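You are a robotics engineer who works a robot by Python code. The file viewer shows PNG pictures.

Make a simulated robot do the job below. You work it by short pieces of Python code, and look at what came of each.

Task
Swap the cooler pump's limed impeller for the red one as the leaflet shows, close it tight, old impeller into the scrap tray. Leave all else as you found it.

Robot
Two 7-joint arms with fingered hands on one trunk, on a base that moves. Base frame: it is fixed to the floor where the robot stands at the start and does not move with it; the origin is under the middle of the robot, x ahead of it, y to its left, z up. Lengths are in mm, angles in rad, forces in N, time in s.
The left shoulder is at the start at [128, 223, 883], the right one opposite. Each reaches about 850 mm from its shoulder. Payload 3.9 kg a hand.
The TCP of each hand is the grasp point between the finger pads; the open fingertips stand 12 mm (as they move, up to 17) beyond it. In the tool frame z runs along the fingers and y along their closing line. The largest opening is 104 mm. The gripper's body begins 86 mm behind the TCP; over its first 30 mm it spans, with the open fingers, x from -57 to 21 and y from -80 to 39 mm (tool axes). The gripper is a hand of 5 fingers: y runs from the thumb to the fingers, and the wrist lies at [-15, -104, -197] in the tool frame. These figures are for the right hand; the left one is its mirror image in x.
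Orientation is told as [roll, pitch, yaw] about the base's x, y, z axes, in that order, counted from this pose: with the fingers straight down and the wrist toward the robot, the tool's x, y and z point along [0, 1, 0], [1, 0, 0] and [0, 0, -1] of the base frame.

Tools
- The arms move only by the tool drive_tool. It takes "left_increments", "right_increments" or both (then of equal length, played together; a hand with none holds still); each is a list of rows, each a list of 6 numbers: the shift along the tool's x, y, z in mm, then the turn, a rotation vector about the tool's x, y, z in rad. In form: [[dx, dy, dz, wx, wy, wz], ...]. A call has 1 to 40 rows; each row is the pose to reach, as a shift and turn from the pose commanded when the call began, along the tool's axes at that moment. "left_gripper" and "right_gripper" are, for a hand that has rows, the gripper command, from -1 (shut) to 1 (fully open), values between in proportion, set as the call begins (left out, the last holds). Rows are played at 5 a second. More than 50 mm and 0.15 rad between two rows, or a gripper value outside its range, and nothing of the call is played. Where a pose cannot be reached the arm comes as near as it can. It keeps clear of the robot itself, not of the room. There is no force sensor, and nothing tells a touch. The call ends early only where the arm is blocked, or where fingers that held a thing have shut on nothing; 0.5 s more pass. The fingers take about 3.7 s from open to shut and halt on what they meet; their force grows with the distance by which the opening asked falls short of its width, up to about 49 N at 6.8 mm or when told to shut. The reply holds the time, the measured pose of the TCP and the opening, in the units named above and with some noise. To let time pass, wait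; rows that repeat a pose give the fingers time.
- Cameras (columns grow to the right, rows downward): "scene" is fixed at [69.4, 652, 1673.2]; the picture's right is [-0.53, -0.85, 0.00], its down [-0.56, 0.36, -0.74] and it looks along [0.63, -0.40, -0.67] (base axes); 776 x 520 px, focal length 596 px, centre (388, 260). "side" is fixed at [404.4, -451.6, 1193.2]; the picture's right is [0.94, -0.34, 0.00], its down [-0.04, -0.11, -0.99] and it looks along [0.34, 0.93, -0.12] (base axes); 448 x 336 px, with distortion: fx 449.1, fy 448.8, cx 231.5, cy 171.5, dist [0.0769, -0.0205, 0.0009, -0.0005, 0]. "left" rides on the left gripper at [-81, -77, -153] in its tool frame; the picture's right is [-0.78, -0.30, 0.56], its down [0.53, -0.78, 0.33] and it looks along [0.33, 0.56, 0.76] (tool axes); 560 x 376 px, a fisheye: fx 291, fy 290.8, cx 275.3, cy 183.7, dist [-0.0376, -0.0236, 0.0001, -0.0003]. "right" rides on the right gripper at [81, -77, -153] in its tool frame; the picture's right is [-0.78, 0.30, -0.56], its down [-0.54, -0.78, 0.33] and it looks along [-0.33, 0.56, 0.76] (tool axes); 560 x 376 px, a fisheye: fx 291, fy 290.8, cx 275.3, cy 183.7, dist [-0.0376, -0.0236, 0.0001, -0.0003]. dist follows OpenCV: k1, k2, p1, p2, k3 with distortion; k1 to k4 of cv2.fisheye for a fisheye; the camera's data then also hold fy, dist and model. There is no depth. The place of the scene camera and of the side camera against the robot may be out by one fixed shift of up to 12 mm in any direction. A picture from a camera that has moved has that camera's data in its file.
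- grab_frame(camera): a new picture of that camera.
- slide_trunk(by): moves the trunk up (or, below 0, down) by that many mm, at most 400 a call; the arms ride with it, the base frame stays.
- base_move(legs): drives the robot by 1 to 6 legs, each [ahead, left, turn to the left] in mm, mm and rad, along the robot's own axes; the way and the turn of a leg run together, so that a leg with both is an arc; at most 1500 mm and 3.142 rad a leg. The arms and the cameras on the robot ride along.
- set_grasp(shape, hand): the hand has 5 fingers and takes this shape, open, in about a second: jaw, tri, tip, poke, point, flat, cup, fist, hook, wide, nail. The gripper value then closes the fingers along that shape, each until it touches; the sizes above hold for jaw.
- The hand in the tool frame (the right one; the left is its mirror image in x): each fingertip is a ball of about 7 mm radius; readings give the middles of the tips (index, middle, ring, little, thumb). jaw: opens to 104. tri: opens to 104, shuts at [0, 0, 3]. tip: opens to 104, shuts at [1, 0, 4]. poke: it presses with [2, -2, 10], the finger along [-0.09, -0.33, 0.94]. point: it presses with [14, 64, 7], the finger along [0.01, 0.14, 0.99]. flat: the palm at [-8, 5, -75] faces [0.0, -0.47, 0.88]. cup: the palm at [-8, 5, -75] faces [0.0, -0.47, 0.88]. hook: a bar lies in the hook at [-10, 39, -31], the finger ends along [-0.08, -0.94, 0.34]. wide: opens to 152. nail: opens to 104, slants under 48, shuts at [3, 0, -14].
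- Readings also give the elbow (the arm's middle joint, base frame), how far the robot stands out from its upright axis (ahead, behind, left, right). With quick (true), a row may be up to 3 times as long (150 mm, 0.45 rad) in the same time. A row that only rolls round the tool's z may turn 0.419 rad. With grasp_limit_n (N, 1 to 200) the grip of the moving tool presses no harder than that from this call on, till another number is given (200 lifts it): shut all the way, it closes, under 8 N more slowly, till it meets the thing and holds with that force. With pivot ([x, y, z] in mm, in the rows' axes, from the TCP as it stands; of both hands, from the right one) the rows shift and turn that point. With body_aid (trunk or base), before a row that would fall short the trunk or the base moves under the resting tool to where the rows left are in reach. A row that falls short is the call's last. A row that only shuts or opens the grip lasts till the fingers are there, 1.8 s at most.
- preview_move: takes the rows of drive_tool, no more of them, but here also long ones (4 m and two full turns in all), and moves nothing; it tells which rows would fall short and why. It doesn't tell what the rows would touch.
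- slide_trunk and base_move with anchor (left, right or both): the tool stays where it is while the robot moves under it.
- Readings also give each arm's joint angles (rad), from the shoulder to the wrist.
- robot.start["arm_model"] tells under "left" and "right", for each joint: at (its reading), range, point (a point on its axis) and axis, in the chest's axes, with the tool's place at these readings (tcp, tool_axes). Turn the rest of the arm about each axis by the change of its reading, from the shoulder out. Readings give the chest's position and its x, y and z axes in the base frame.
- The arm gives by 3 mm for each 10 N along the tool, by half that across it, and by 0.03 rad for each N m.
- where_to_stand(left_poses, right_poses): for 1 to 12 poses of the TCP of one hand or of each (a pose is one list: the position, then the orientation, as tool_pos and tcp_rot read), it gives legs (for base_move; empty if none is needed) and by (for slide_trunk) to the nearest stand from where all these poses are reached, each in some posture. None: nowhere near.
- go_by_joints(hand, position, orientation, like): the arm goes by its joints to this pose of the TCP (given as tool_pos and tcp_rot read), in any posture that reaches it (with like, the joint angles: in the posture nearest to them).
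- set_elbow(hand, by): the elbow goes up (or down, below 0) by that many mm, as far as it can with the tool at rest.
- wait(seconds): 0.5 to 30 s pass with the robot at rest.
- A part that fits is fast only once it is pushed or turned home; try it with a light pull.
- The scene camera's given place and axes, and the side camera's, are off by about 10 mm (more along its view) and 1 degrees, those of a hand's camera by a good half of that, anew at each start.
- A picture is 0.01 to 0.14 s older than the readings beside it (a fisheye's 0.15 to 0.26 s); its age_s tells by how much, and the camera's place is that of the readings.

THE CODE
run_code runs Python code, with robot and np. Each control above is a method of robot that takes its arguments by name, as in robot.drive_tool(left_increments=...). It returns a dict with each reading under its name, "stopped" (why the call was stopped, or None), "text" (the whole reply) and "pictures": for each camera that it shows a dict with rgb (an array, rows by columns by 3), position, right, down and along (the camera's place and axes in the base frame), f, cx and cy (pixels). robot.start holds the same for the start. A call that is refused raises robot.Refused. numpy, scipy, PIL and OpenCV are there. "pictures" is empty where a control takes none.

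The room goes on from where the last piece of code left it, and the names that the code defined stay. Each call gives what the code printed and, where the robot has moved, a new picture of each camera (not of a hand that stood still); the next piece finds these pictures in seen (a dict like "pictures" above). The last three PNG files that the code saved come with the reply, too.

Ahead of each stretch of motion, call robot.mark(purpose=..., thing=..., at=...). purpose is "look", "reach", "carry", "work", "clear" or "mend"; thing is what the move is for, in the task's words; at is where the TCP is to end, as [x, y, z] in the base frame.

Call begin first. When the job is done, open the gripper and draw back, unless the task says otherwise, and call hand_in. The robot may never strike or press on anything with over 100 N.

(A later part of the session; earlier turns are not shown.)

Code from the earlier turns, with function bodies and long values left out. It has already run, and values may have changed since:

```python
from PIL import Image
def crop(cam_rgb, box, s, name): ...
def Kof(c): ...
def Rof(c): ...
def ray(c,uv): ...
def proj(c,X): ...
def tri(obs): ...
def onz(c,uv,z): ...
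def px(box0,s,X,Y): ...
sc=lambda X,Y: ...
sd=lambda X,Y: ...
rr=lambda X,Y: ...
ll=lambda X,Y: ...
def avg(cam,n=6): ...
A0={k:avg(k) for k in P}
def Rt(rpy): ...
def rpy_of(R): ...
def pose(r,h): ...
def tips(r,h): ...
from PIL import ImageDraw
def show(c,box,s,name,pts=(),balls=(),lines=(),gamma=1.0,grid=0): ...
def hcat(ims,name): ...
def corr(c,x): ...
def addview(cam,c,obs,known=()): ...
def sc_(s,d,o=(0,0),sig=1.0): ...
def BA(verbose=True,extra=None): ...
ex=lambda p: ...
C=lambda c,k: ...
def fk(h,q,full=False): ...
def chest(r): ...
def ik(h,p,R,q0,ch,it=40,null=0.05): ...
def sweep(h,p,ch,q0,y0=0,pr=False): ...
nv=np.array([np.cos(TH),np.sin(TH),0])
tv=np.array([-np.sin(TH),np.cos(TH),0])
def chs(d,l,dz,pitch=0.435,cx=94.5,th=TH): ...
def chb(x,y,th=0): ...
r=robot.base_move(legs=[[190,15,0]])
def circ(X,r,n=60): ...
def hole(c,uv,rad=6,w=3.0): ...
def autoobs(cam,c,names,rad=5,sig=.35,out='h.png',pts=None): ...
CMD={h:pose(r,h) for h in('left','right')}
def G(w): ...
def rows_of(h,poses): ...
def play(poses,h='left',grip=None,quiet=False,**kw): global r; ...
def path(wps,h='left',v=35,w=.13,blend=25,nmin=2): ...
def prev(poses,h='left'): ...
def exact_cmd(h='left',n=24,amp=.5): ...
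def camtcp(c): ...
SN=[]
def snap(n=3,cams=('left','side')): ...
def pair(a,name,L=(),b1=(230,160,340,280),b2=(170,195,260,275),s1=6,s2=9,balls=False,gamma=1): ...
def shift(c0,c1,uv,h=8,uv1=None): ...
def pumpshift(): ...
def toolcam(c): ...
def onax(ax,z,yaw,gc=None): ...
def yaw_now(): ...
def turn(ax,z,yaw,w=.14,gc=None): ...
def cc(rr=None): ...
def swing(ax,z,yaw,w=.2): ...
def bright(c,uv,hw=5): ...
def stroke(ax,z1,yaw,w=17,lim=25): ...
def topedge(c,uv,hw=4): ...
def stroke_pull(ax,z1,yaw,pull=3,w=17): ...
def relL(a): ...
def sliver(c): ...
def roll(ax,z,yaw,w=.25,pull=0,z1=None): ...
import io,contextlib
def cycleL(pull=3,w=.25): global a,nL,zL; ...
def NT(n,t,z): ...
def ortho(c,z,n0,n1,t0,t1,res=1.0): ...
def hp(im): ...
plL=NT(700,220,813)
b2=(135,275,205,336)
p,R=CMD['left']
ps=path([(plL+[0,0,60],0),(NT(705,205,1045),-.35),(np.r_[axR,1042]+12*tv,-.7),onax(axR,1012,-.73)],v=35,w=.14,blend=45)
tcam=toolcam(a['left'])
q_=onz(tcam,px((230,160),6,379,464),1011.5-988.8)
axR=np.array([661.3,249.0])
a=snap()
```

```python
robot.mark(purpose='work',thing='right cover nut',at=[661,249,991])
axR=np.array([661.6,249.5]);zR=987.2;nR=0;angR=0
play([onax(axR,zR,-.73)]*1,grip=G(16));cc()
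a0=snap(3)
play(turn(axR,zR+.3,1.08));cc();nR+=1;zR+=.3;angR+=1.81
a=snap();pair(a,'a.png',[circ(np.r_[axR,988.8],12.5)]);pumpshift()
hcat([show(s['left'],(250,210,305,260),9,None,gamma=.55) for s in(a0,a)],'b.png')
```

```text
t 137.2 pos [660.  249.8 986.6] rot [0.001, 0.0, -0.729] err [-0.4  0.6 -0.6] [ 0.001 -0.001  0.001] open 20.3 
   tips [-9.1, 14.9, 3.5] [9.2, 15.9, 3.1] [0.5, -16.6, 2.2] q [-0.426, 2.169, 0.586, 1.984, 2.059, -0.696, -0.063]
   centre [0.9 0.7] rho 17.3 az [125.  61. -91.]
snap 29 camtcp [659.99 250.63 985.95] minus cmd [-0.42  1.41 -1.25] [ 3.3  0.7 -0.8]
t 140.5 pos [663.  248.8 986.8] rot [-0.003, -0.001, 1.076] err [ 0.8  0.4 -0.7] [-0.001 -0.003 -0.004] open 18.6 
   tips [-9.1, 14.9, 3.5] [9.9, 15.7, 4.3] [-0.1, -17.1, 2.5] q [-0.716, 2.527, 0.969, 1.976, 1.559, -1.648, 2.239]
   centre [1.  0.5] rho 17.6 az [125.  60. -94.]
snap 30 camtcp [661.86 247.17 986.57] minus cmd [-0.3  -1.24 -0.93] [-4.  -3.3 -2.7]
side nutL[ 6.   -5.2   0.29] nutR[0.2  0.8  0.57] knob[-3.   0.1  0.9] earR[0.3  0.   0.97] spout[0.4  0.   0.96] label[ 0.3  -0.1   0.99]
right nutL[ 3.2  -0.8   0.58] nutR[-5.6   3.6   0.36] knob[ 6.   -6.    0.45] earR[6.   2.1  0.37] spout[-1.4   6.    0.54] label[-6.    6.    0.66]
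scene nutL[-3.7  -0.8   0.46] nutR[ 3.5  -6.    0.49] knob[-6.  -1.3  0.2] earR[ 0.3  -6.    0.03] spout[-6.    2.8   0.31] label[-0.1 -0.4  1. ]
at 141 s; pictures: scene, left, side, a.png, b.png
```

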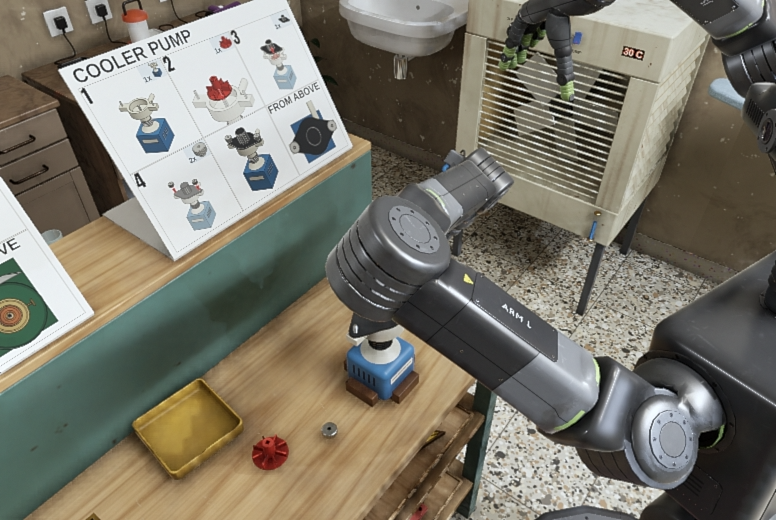

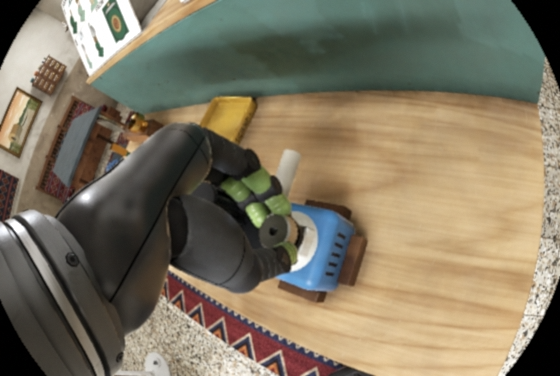

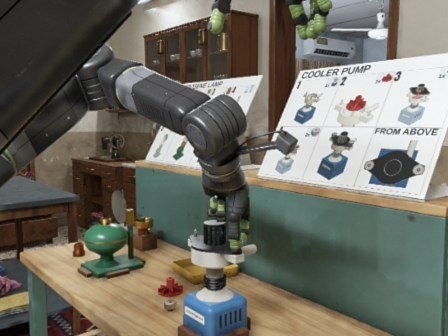

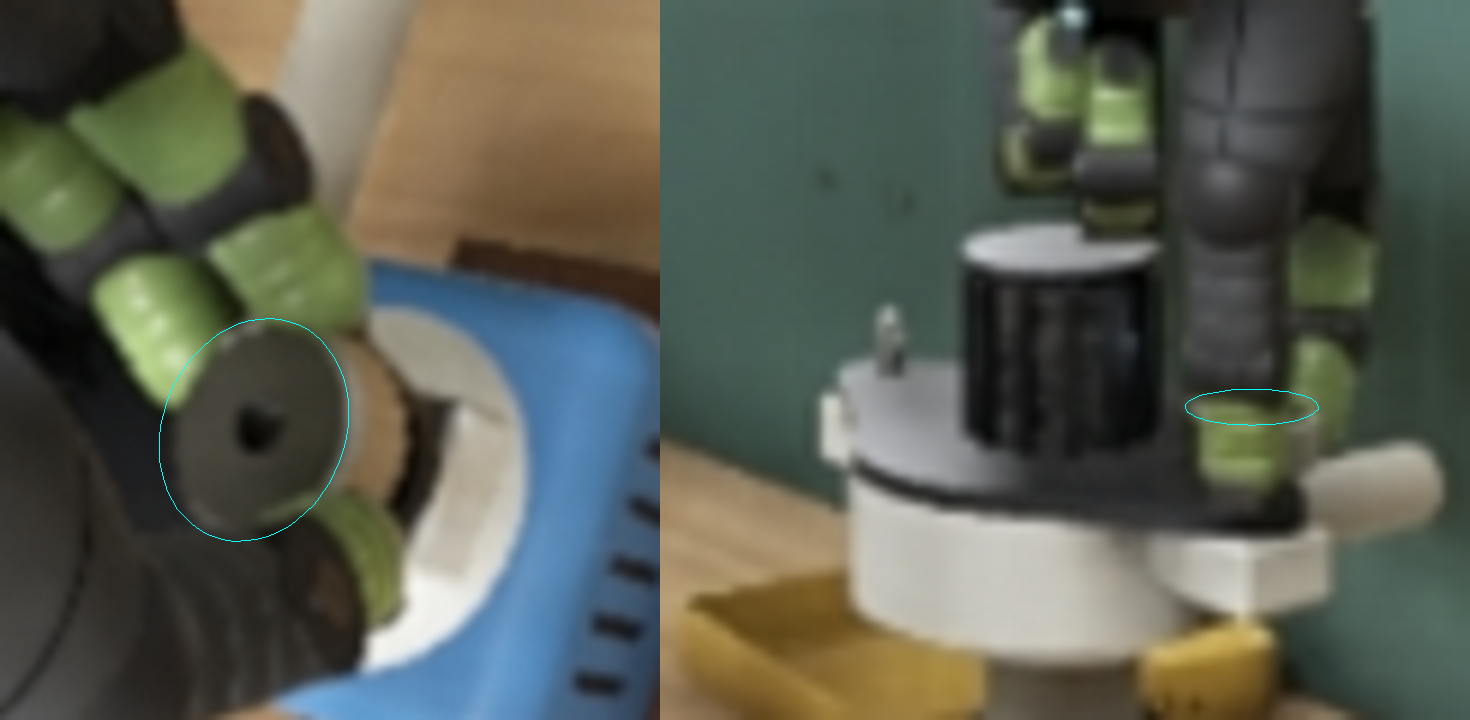

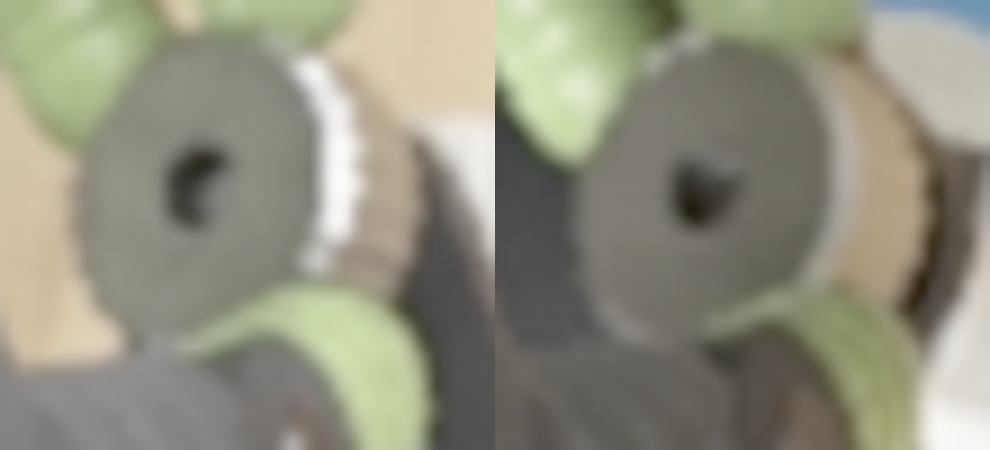

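```python
HR=[]
def cycleR(pull=0,w=.25,y1=1.1):
    global zR,nR,a,angR
    buf=io.StringIO()
    with contextlib.redirect_stdout(buf):
        play([CMD['left']]+roll(axR,zR,-.76,w),grip=G(34),quiet=True);st=r['stopped']
        s=avg('side',2);h=shift(SN[28]['side'],s,(235,240),4);HR.append((nR,h,s))
        if not st:
            play([CMD['left']]+roll(axR,zR,y1,w,pull,zR+.3),grip=G(16.5));zR+=.3;nR+=1;angR+=y1+.76;cc()
        a=snap(2);pair(a,'a.png',[circ(np.r_[axR,988.8],12.5)])
    d=CMD['left'][0]-(camtcp(a['left'])[0]+r['left_tool_pos'])/2
    print('t',r['t'],'stroke',nR,'turns %.2f'%(angR/6.283),'rest before',h,'short',d.round(1),[l for l in buf.getvalue().split('\n') if 'centre' in l])
    if r['stopped']: print(buf.getvalue())
for i in range(3):
    cycleR()
    if r['stopped']: break
hcat([show(s,(222,226,250,262),12,None,gamma=.6) for s in [SN[28]['side']]+[x[2] for x in HR[-3:]]],'b.png')
```

```text
t 147.0 stroke 2 turns 0.58 rest before [ 0.2  -0.2   0.96] short [-0.8 -0.8 -0.4] ['   centre [1.1 1.1] rho 17.5 az [126.  64. -94.]']
t 153.8 stroke 3 turns 0.88 rest before [-0.2  -0.6   0.94] short [-1.2  0.3 -0.7] ['   centre [2.9 0.5] rho 17.6 az [ 135.   69. -100.]']
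t 160.2 stroke 4 turns 1.18 rest before [-1.   -0.6   0.95] short [ 1.  -0.3  0.3] ['   centre [-0.7  0.5] rho 16.9 az [118.  58. -85.]']
at 160 s; pictures: scene, side, a.png, b.png
```

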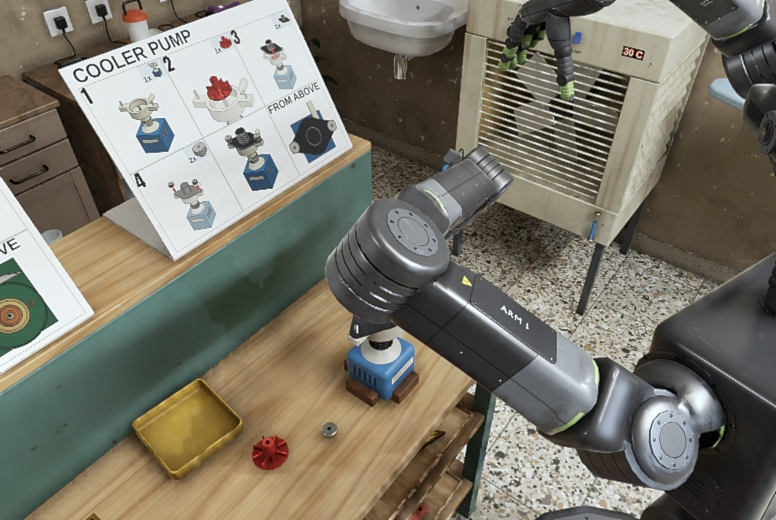

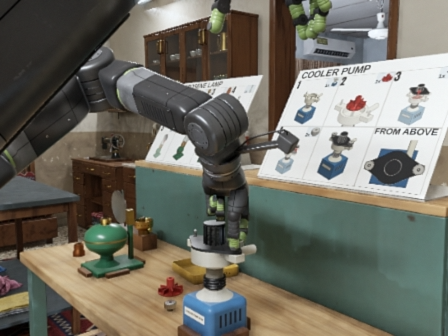

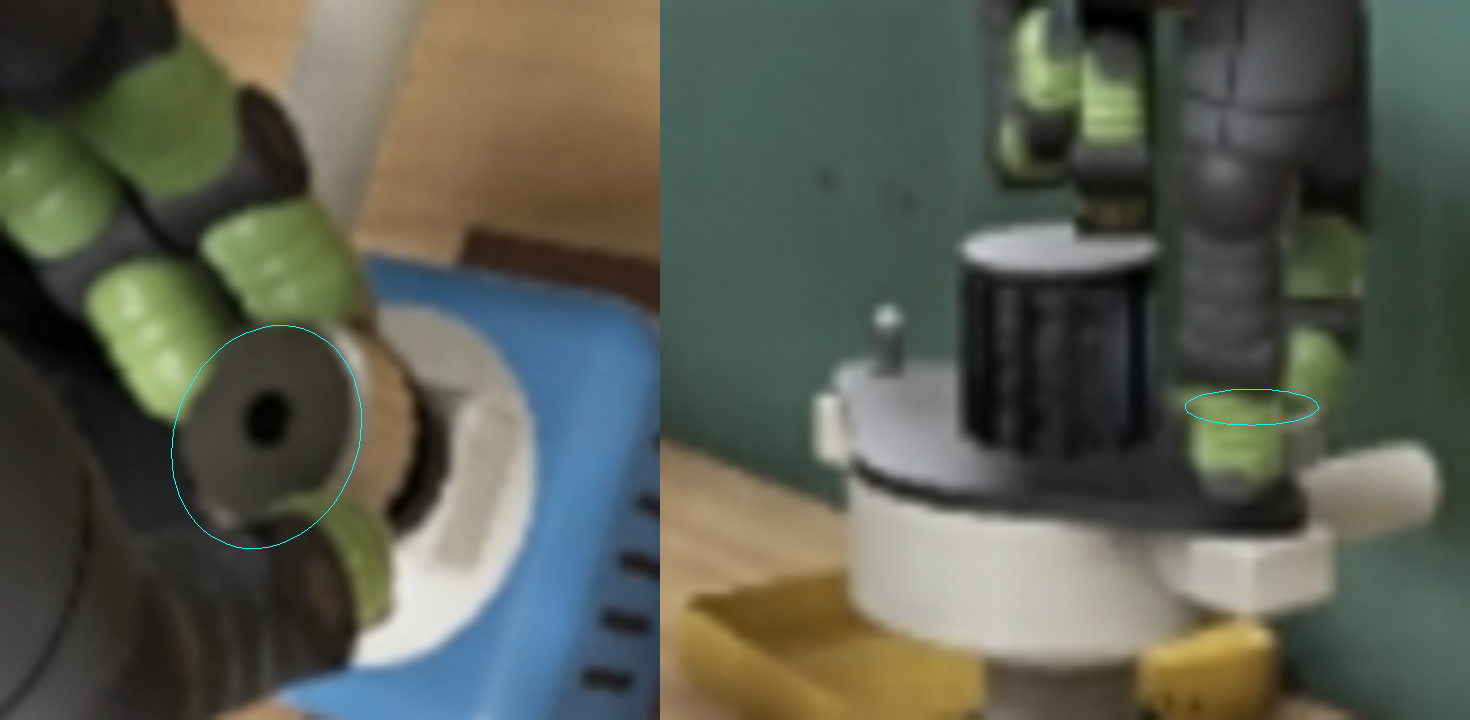

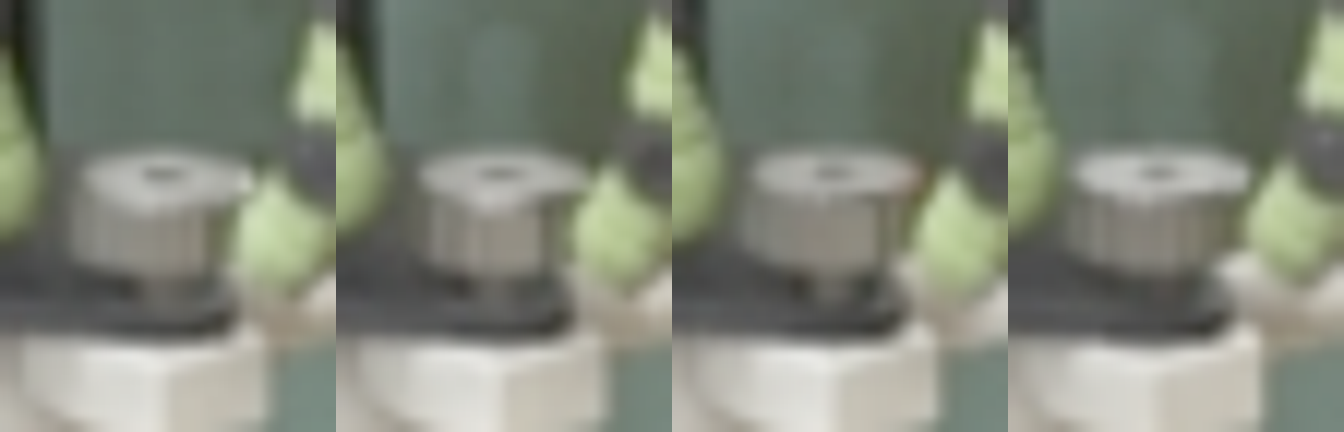

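```python
for i in range(5):
    cycleR()
    if r['stopped']: break
hcat([show(s,(222,226,250,262),12,None,gamma=.6) for s in [SN[28]['side']]+[x[2] for x in HR[-3:]]],'b.png')
```

```text
t 166.9 stroke 5 turns 1.47 rest before [ 0.3  -0.6   0.96] short [-0.2 -0.   0.2] ['   centre [ 1.1 -0. ] rho 18.1 az [123.  64. -94.]']
t 174.1 stroke 6 turns 1.77 rest before [-0.6  -0.6   0.94] short [ 0.7 -0.3  1.4] ['   centre [ 0.6 -0.1] rho 17.4 az [123.  63. -94.]']
t 180.5 stroke 7 turns 2.06 rest before [-0.4  -1.    0.97] short [ 1.6 -0.3  1.4] ['   centre [0.7 0.1] rho 17.2 az [121.  60. -92.]']
t 187.0 stroke 8 turns 2.36 rest before [-0.6  -0.9   0.95] short [0.1 1.3 1.6] ['   centre [1.6 1. ] rho 17.4 az [124.  60. -95.]']
t 193.9 stroke 9 turns 2.66 rest before [-0.3  -1.    0.96] short [ 0.8 -0.1  1.2] ['   centre [3.  0.3] rho 17.6 az [ 130.   69. -101.]']
at 194 s; pictures: scene, side, a.png, b.png
```

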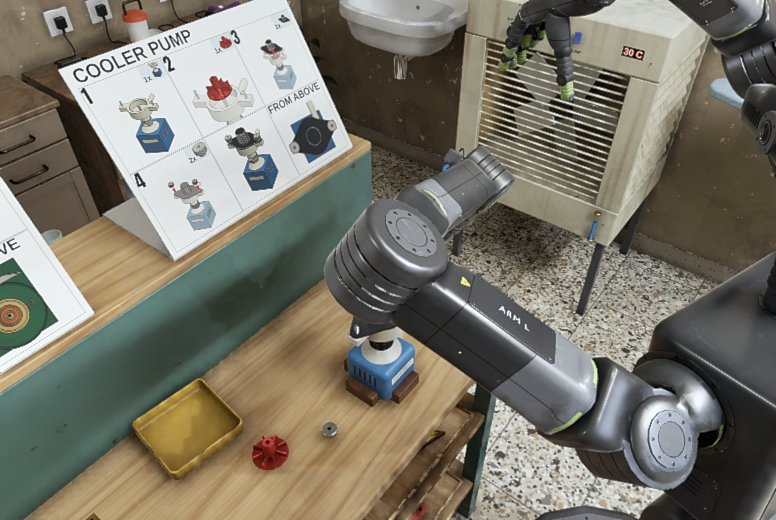

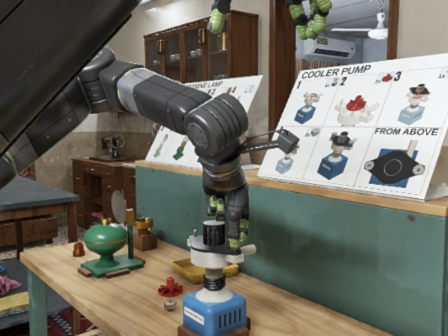

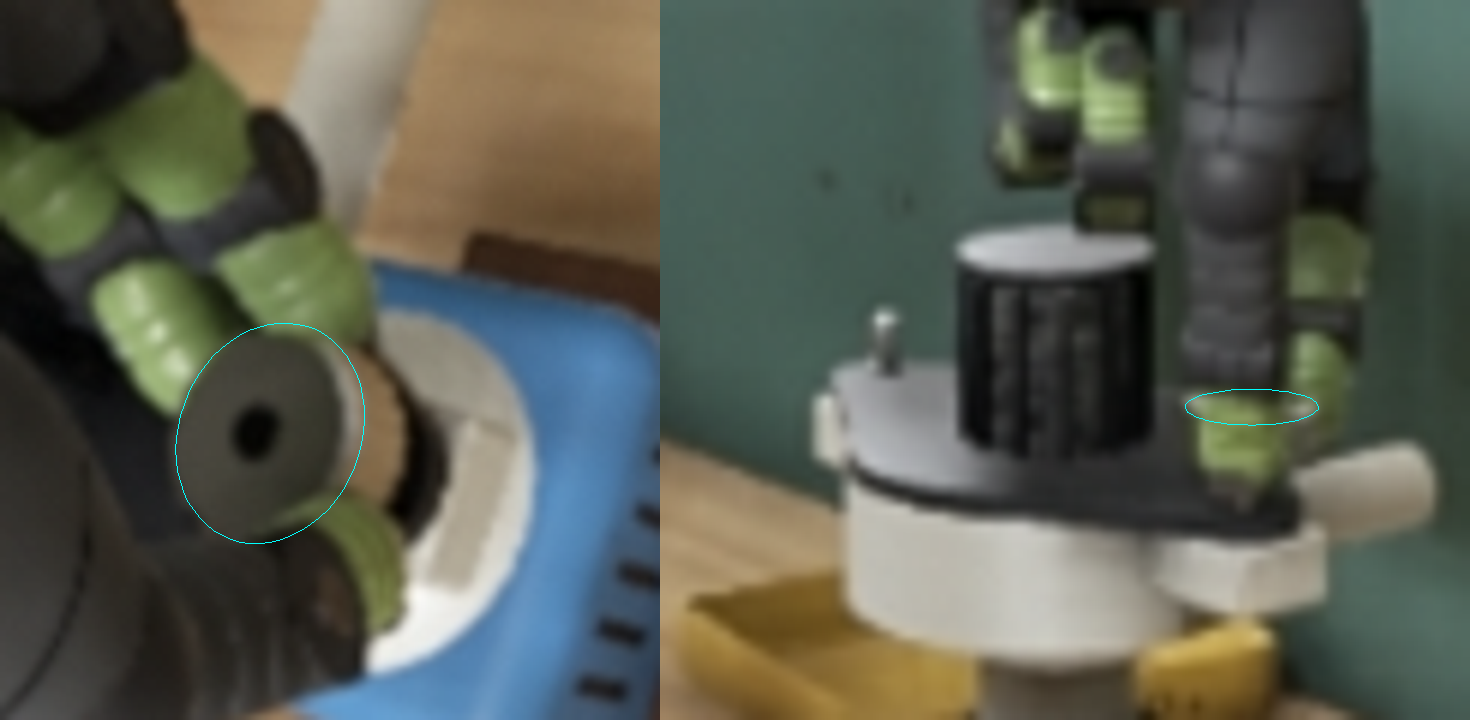

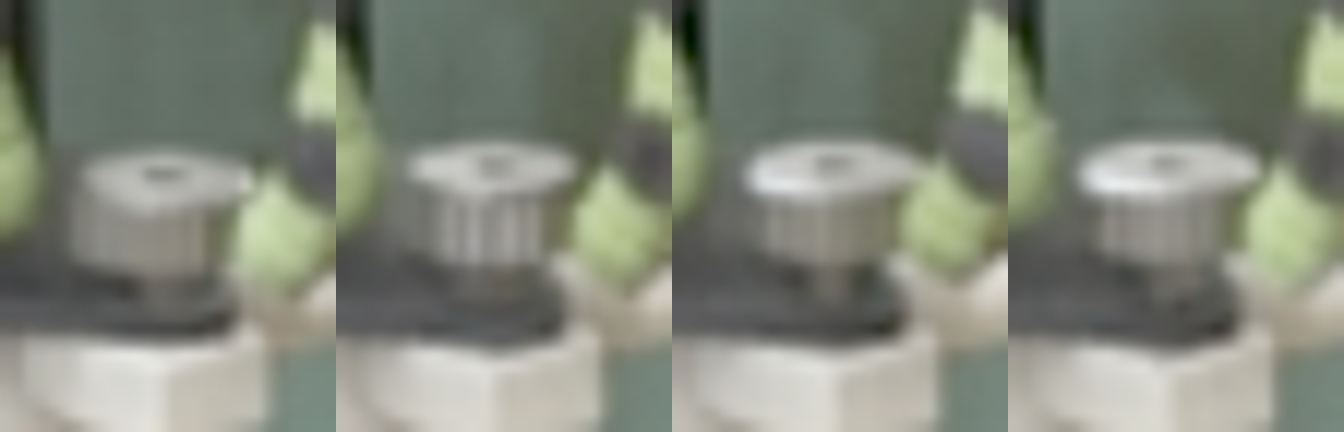

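```python
axR=np.array([661.0,249.2]);zR-=.3
for i in range(5):
    cycleR(pull=4 if i==4 else 0,y1=1.14)
    if r['stopped']: break
hcat([show(s,(222,226,250,262),12,None,gamma=.6) for s in [SN[28]['side']]+[x[2] for x in HR[-2:]]+[a['side']]],'b.png')
```

```text
t 200.7 stroke 10 turns 2.96 rest before [-0.8  -1.3   0.96] short [ 1.2 -0.9  1.2] ['   centre [-0.5 -0.6] rho 17.4 az [119.  57. -88.]']
t 207.4 stroke 11 turns 3.26 rest before [-1.2  -1.2   0.96] short [ 0.  -0.6  1.1] ['   centre [1.6 0.8] rho 17.1 az [127.  67. -95.]']
t 214.1 stroke 12 turns 3.56 rest before [-0.7  -1.6   0.98] short [-0.  -0.1 -0.1] ['   centre [0.6 0.4] rho 16.9 az [126.  63. -92.]']
t 221.0 stroke 13 turns 3.87 rest before [-0.7  -2.    0.95] short [ 1.2 -0.6  0.5] ['   centre [-0.3  0.2] rho 17.3 az [119.  55. -89.]']
t 228.7 stroke 14 turns 4.17 rest before [-0.8  -2.2   0.93] short [-0.6 -0.4 -0. ] ['   centre [ 1.2 -0.2] rho 18.1 az [126.  65. -93.]']
at 229 s; pictures: scene, left, side, a.png, b.png
```

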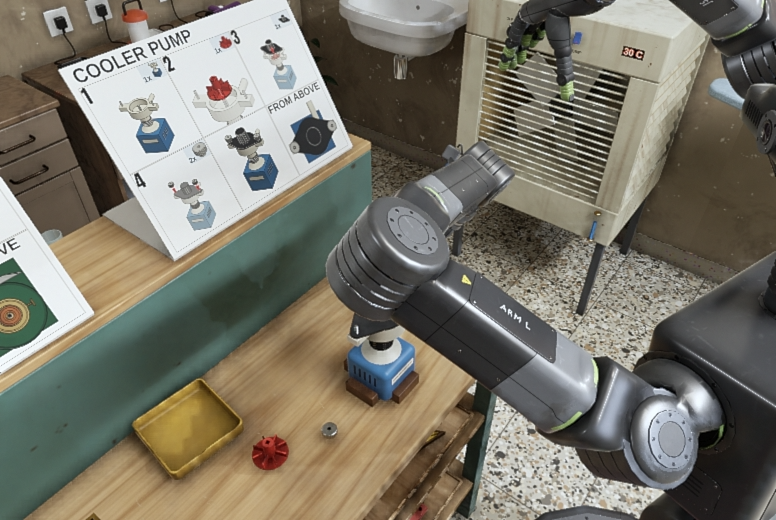

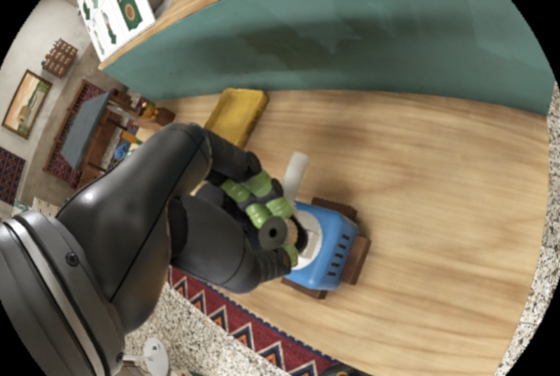

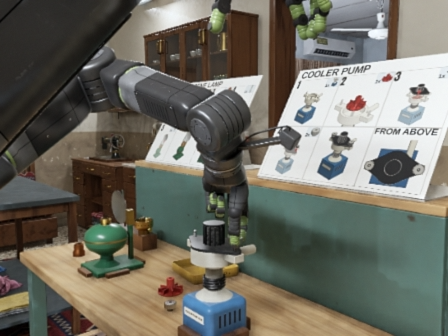

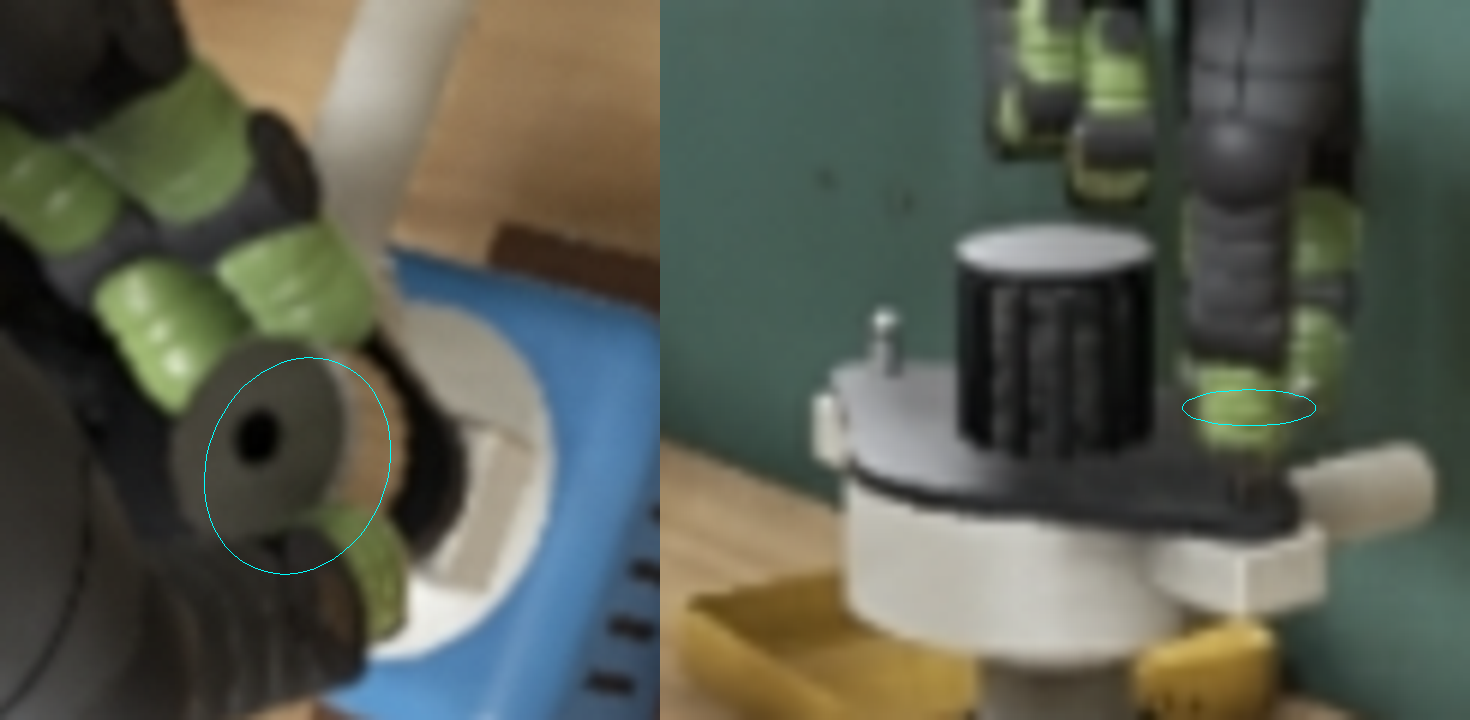

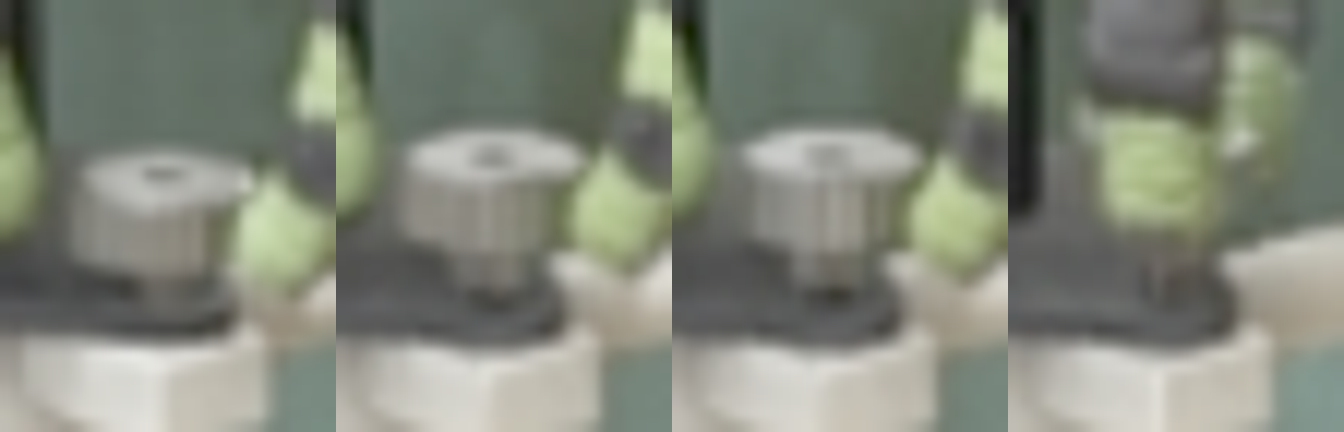

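```python
plR=np.array([524,468,815.])
robot.mark(purpose='carry',thing='right cover nut',at=list(map(float,plR)))
p,R=CMD['left']
play([(p+[0,0,d],R) for d in(3,8,15,22)]);cc()
a=snap();pair(a,'a.png',[circ(np.r_[axR,985],3)],balls=True)
ims=[]
for c in(C(A0['left'],'left'),C(avg('scene',2),'scene')):
    im=Image.fromarray(ortho(c,800,560,980,-50,700,1));d=ImageDraw.Draw(im)
    for X,rad in((plL,13),(plR,13),(NT(665,395,0),45),(NT(665,335,0),12),(NT(665,455,0),12)):
        x,y=700-X@tv,980-X@nv;d.ellipse([x-rad,y-rad,x+rad,y+rad],outline=(0,0,255))
    ims.append(im)
hcat(ims,'b.png')
```

```text
t 230.0 pos [ 660.1  246.5 1017. ] rot [0.001, -0.001, 1.138] err [-1.5 -1.6 -0.1] [ 0.001  0.    -0.002] open 18.0 
   tips [-8.3, 13.3, 3.6] [8.5, 15.8, 3.8] [0.1, -16.9, 3.7] q [-0.693, 2.538, 1.026, 1.92, 1.62, -1.74, 2.232]
   centre [ 2.3 -0. ] rho 17.0 az [128.  69. -97.]
snap 44 camtcp [ 660.85  247.38 1016.62] minus cmd [-0.77 -0.77 -0.48] [ 0.9  0.4 -3.5]
at 230 s; pictures: scene, left, side, a.png, b.png
```

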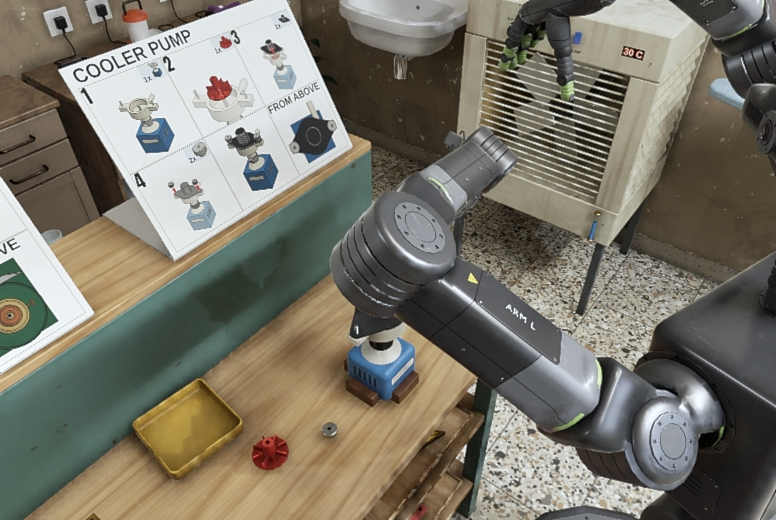

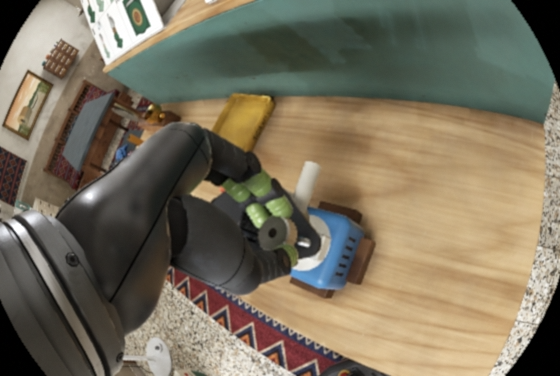

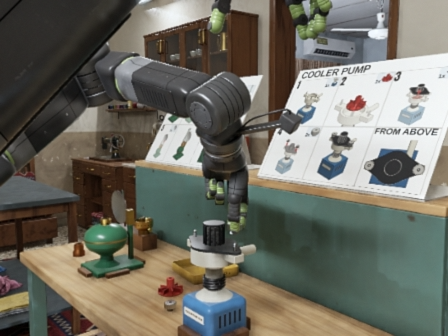

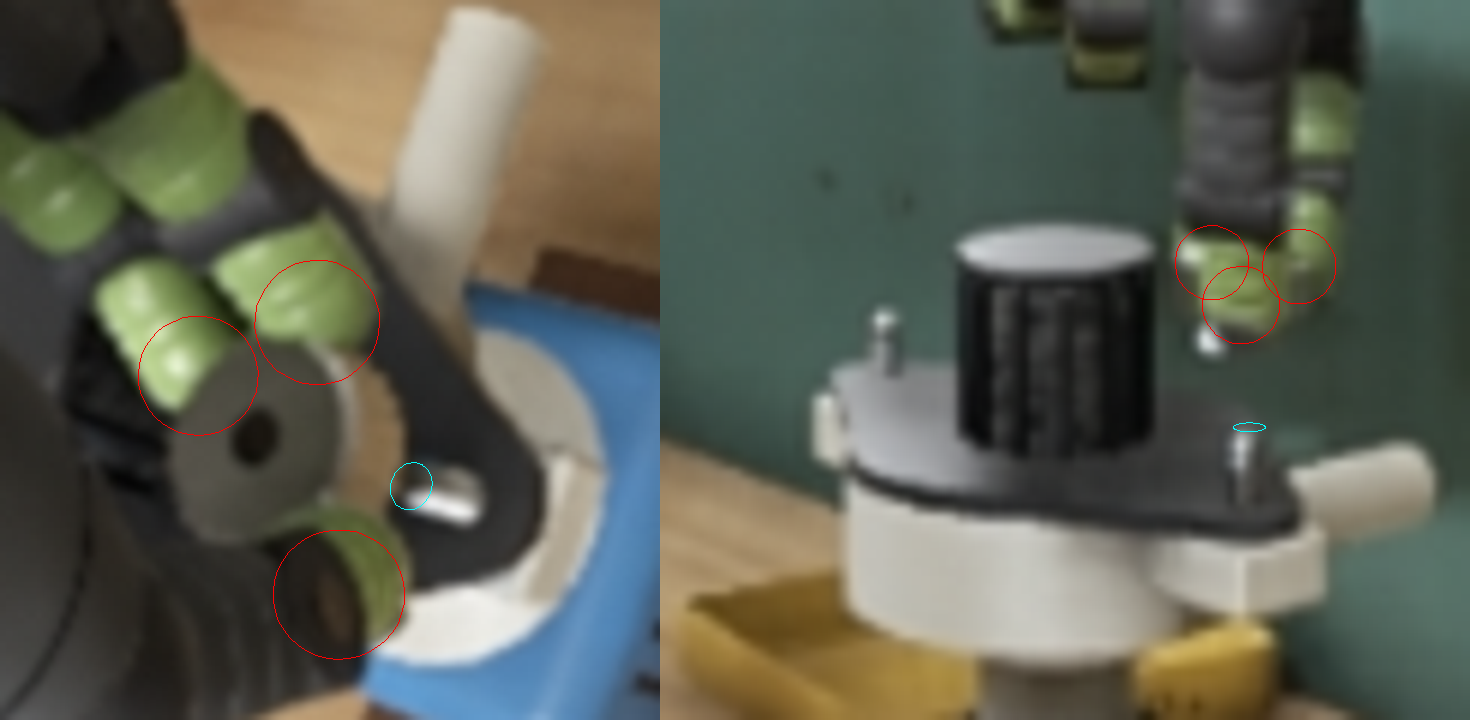

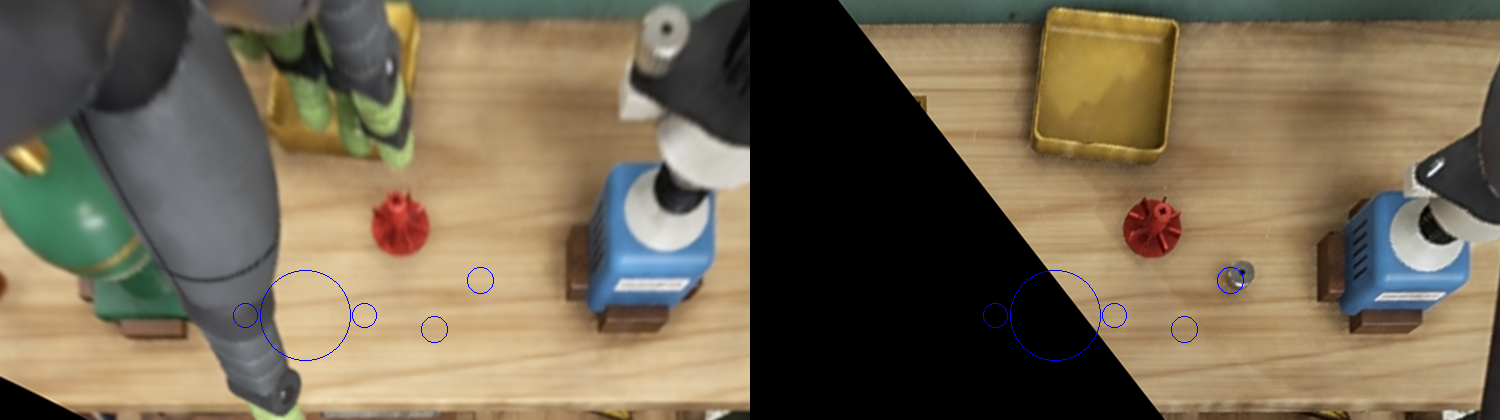

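```python
plR=np.array([540,396,814.3])
robot.mark(purpose='carry',thing='right cover nut',at=list(map(float,plR)))
ps=path([(NT(690,25,1045),1.0),(NT(640,165,1000),.3),(plR+[0,0,80],.02),(plR+[0,0,8],0)],v=35,w=.14,blend=40)
ps+=[(plR+[0,0,d],Rt([0,0,0])) for d in(3.5,1,0)]
prev(ps)
print(np.array([[p@nv,p@tv,p[2]] for p,_ in ps]).round())
play(ps);cc()
a=snap();pair(a,'a.png',[circ(np.r_[plR[:2],800],7)],b2=b2,s2=12)
```

```text
every row is in reach
left fingertips at the last pose, as now bent (base frame): [[553.0, 388.0, 810.0], [556.0, 405.0, 810.0], [536.0, 421.0, 879.0], [535.0, 433.0, 885.0], [523.0, 396.0, 811.0]]
[[ 701.   17. 1026.]
 [ 694.   24. 1037.]
 [ 683.   47. 1037.]
 [ 672.   76. 1029.]
 [ 663.  102. 1020.]
 [ 653.  128. 1012.]
 [ 645.  152. 1000.]
 [ 641.  168.  980.]
 [ 641.  178.  951.]
 [ 641.  186.  919.]
 [ 641.  191.  887.]
 [ 641.  193.  856.]
 [ 641.  193.  834.]
 [ 641.  193.  822.]
 [ 641.  193.  818.]
 [ 641.  193.  815.]
 [ 641.  193.  814.]]
t 234.1 pos [539.5 397.3 815.1] rot [0.0, 0.004, 0.004] err [-0.5  1.3  0.8] [-0.     0.004  0.004] open 17.2 
   tips [-8.0, 13.5, 3.9] [8.1, 15.8, 3.8] [-0.9, -17.4, 2.9] q [-0.66, 1.162, 0.644, 2.375, 0.902, -1.11, 0.592]
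   centre [ 2.2 -0.4] rho 17.3 az [ 126.   70. -100.]
snap 45 camtcp [539.07 396.22 814.96] minus cmd [-0.93  0.22  0.66] [-0.1  3.1  3. ]
at 234 s; pictures: scene, left, side, a.png
```

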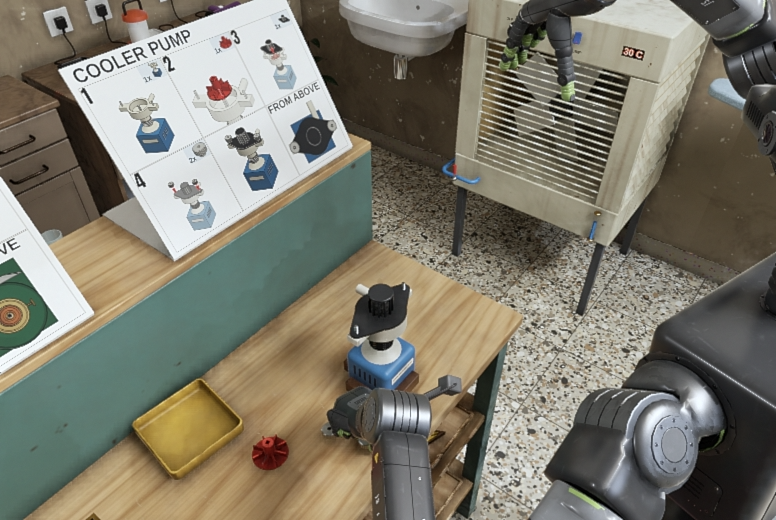

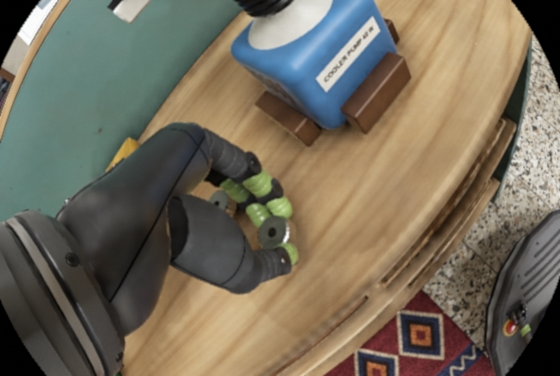

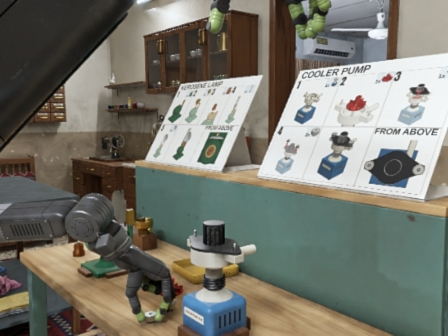

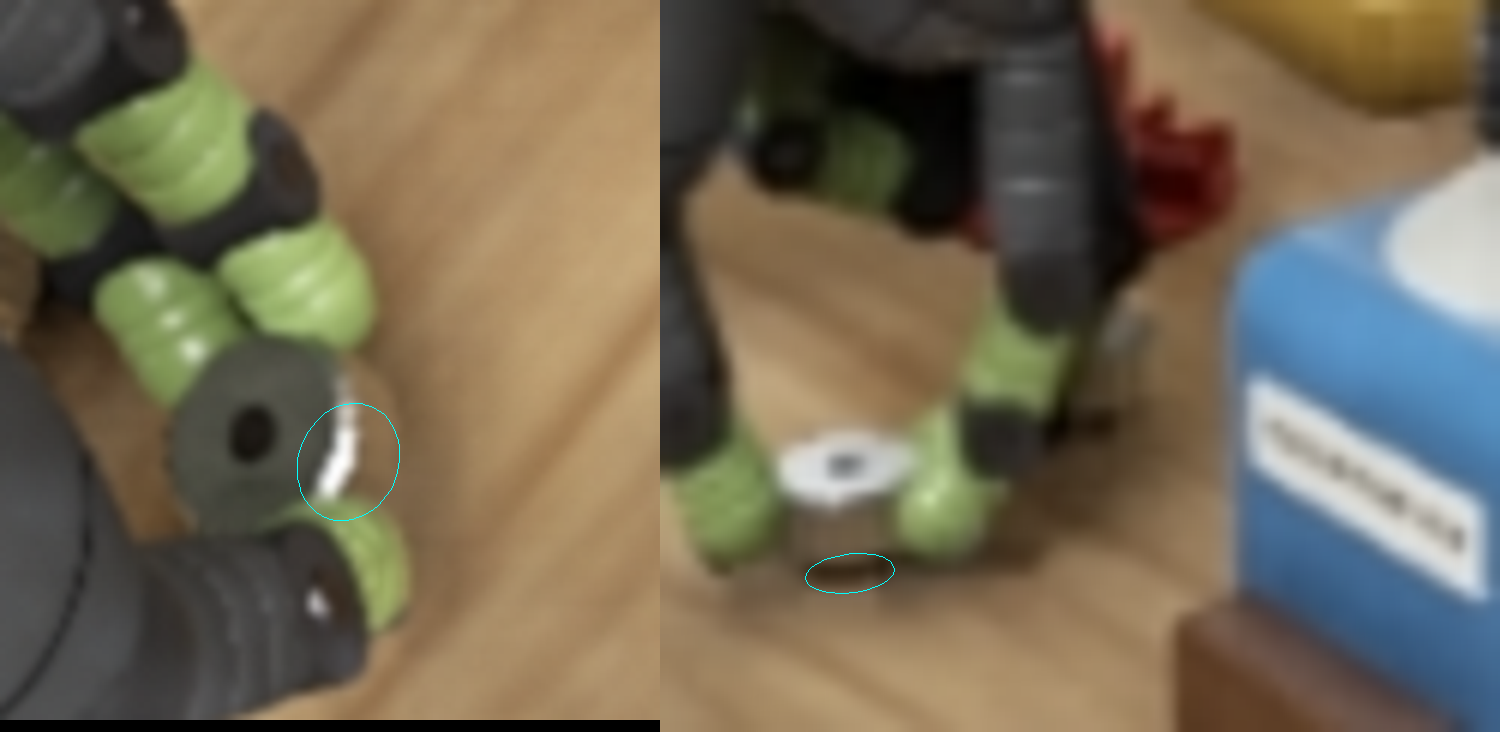

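```python
print(proj(tcam,[[34,-49,27],[-34,49,27]]))
robot.mark(purpose='clear',thing='right cover nut',at=list(map(float,plR+[0,0,25])))
play([CMD['left']],grip=G(34))
a=snap();pair(a,'a.png',[circ(np.r_[plR[:2],800],7)],b2=b2,s2=12);pumpshift()
axK=np.array([640.3,304.8]);yK=-.62
robot.mark(purpose='reach',thing='pump cover',at=[640,305,998])
ps=path([(plR+[0,0,70],0),(NT(650,175,1010),-.4),(NT(695,95,1045),-.6),onax(axK,1028,yK)],v=35,w=.14,blend=40)
print(np.array([[p@nv,p@tv,p[2]] for p,_ in ps]).round())
play(ps,grip=G(50))
a=snap();pair(a,'b.png',[circ(np.r_[axK,1007.7],19.5)],b1=(230,140,380,340),s1=4)
```

```text
[[278.889 319.161]
 [311.294 165.465]]
t 236.4 pos [540.8 396.  815. ] rot [0.0, 0.004, 0.004] err [0.8 0.  0.7] [-0.     0.004  0.004] open 34.9 
   tips [-8.3, 24.9, 4.0] [8.1, 24.1, 3.7] [0.3, -24.5, 2.6] q [-0.656, 1.168, 0.635, 2.372, 0.899, -1.105, 0.597]
snap 46 camtcp [539.46 396.26 813.04] minus cmd [-0.54  0.26 -1.26] [0.4 5.3 5.2]
side nutL[ 6.   -5.2   0.33] nutR[-4.6  -6.    0.42] knob[-0.4  -0.1   0.88] earR[-0.2   0.3   0.97] spout[-0.3   0.    0.99] label[-0.2  0.3  1. ]
right nutL[3.6  0.9  0.59] nutR[3.6  2.4  0.78] knob[ 0.7 -0.7  0.8] earR[0.2  0.   0.73] spout[0.4 0.1 1. ] label[ 0.5  -0.1   0.99]
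scene nutL[-2.7  -1.    0.43] nutR[4.   5.4  0.59] knob[0.9  0.1  0.98] earR[ 0.8  -0.2   0.83] spout[0.4  0.   0.99] label[ 0.8  -0.1   0.99]
[[ 641.  193.  826.]
 [ 641.  193.  848.]
 [ 642.  192.  879.]
 [ 643.  189.  911.]
 [ 645.  184.  944.]
 [ 648.  180.  975.]
 [ 653.  170. 1002.]
 [ 664.  151. 1020.]
 [ 679.  124. 1032.]
 [ 695.   94. 1040.]
 [ 701.   82. 1035.]
 [ 704.   73. 1028.]]
t 239.8 pos [ 639.3  303.2 1027.7] rot [0.001, -0.002, -0.617] err [ 0.2 -1.2 -0.3] [-0.    -0.002  0.003] open 49.0 
   tips [-8.8, 31.5, 4.0] [9.2, 31.7, 4.3] [0.1, -33.2, 2.3] q [-0.567, 1.88, 0.993, 1.983, 1.868, -1.082, 0.059]
snap 47 camtcp [ 638.63  302.57 1026.99] minus cmd [-0.52 -1.83 -1.01] [ 0.9 -0.7  0.4]
at 240 s; pictures: scene, left, side, a.png, b.png
```

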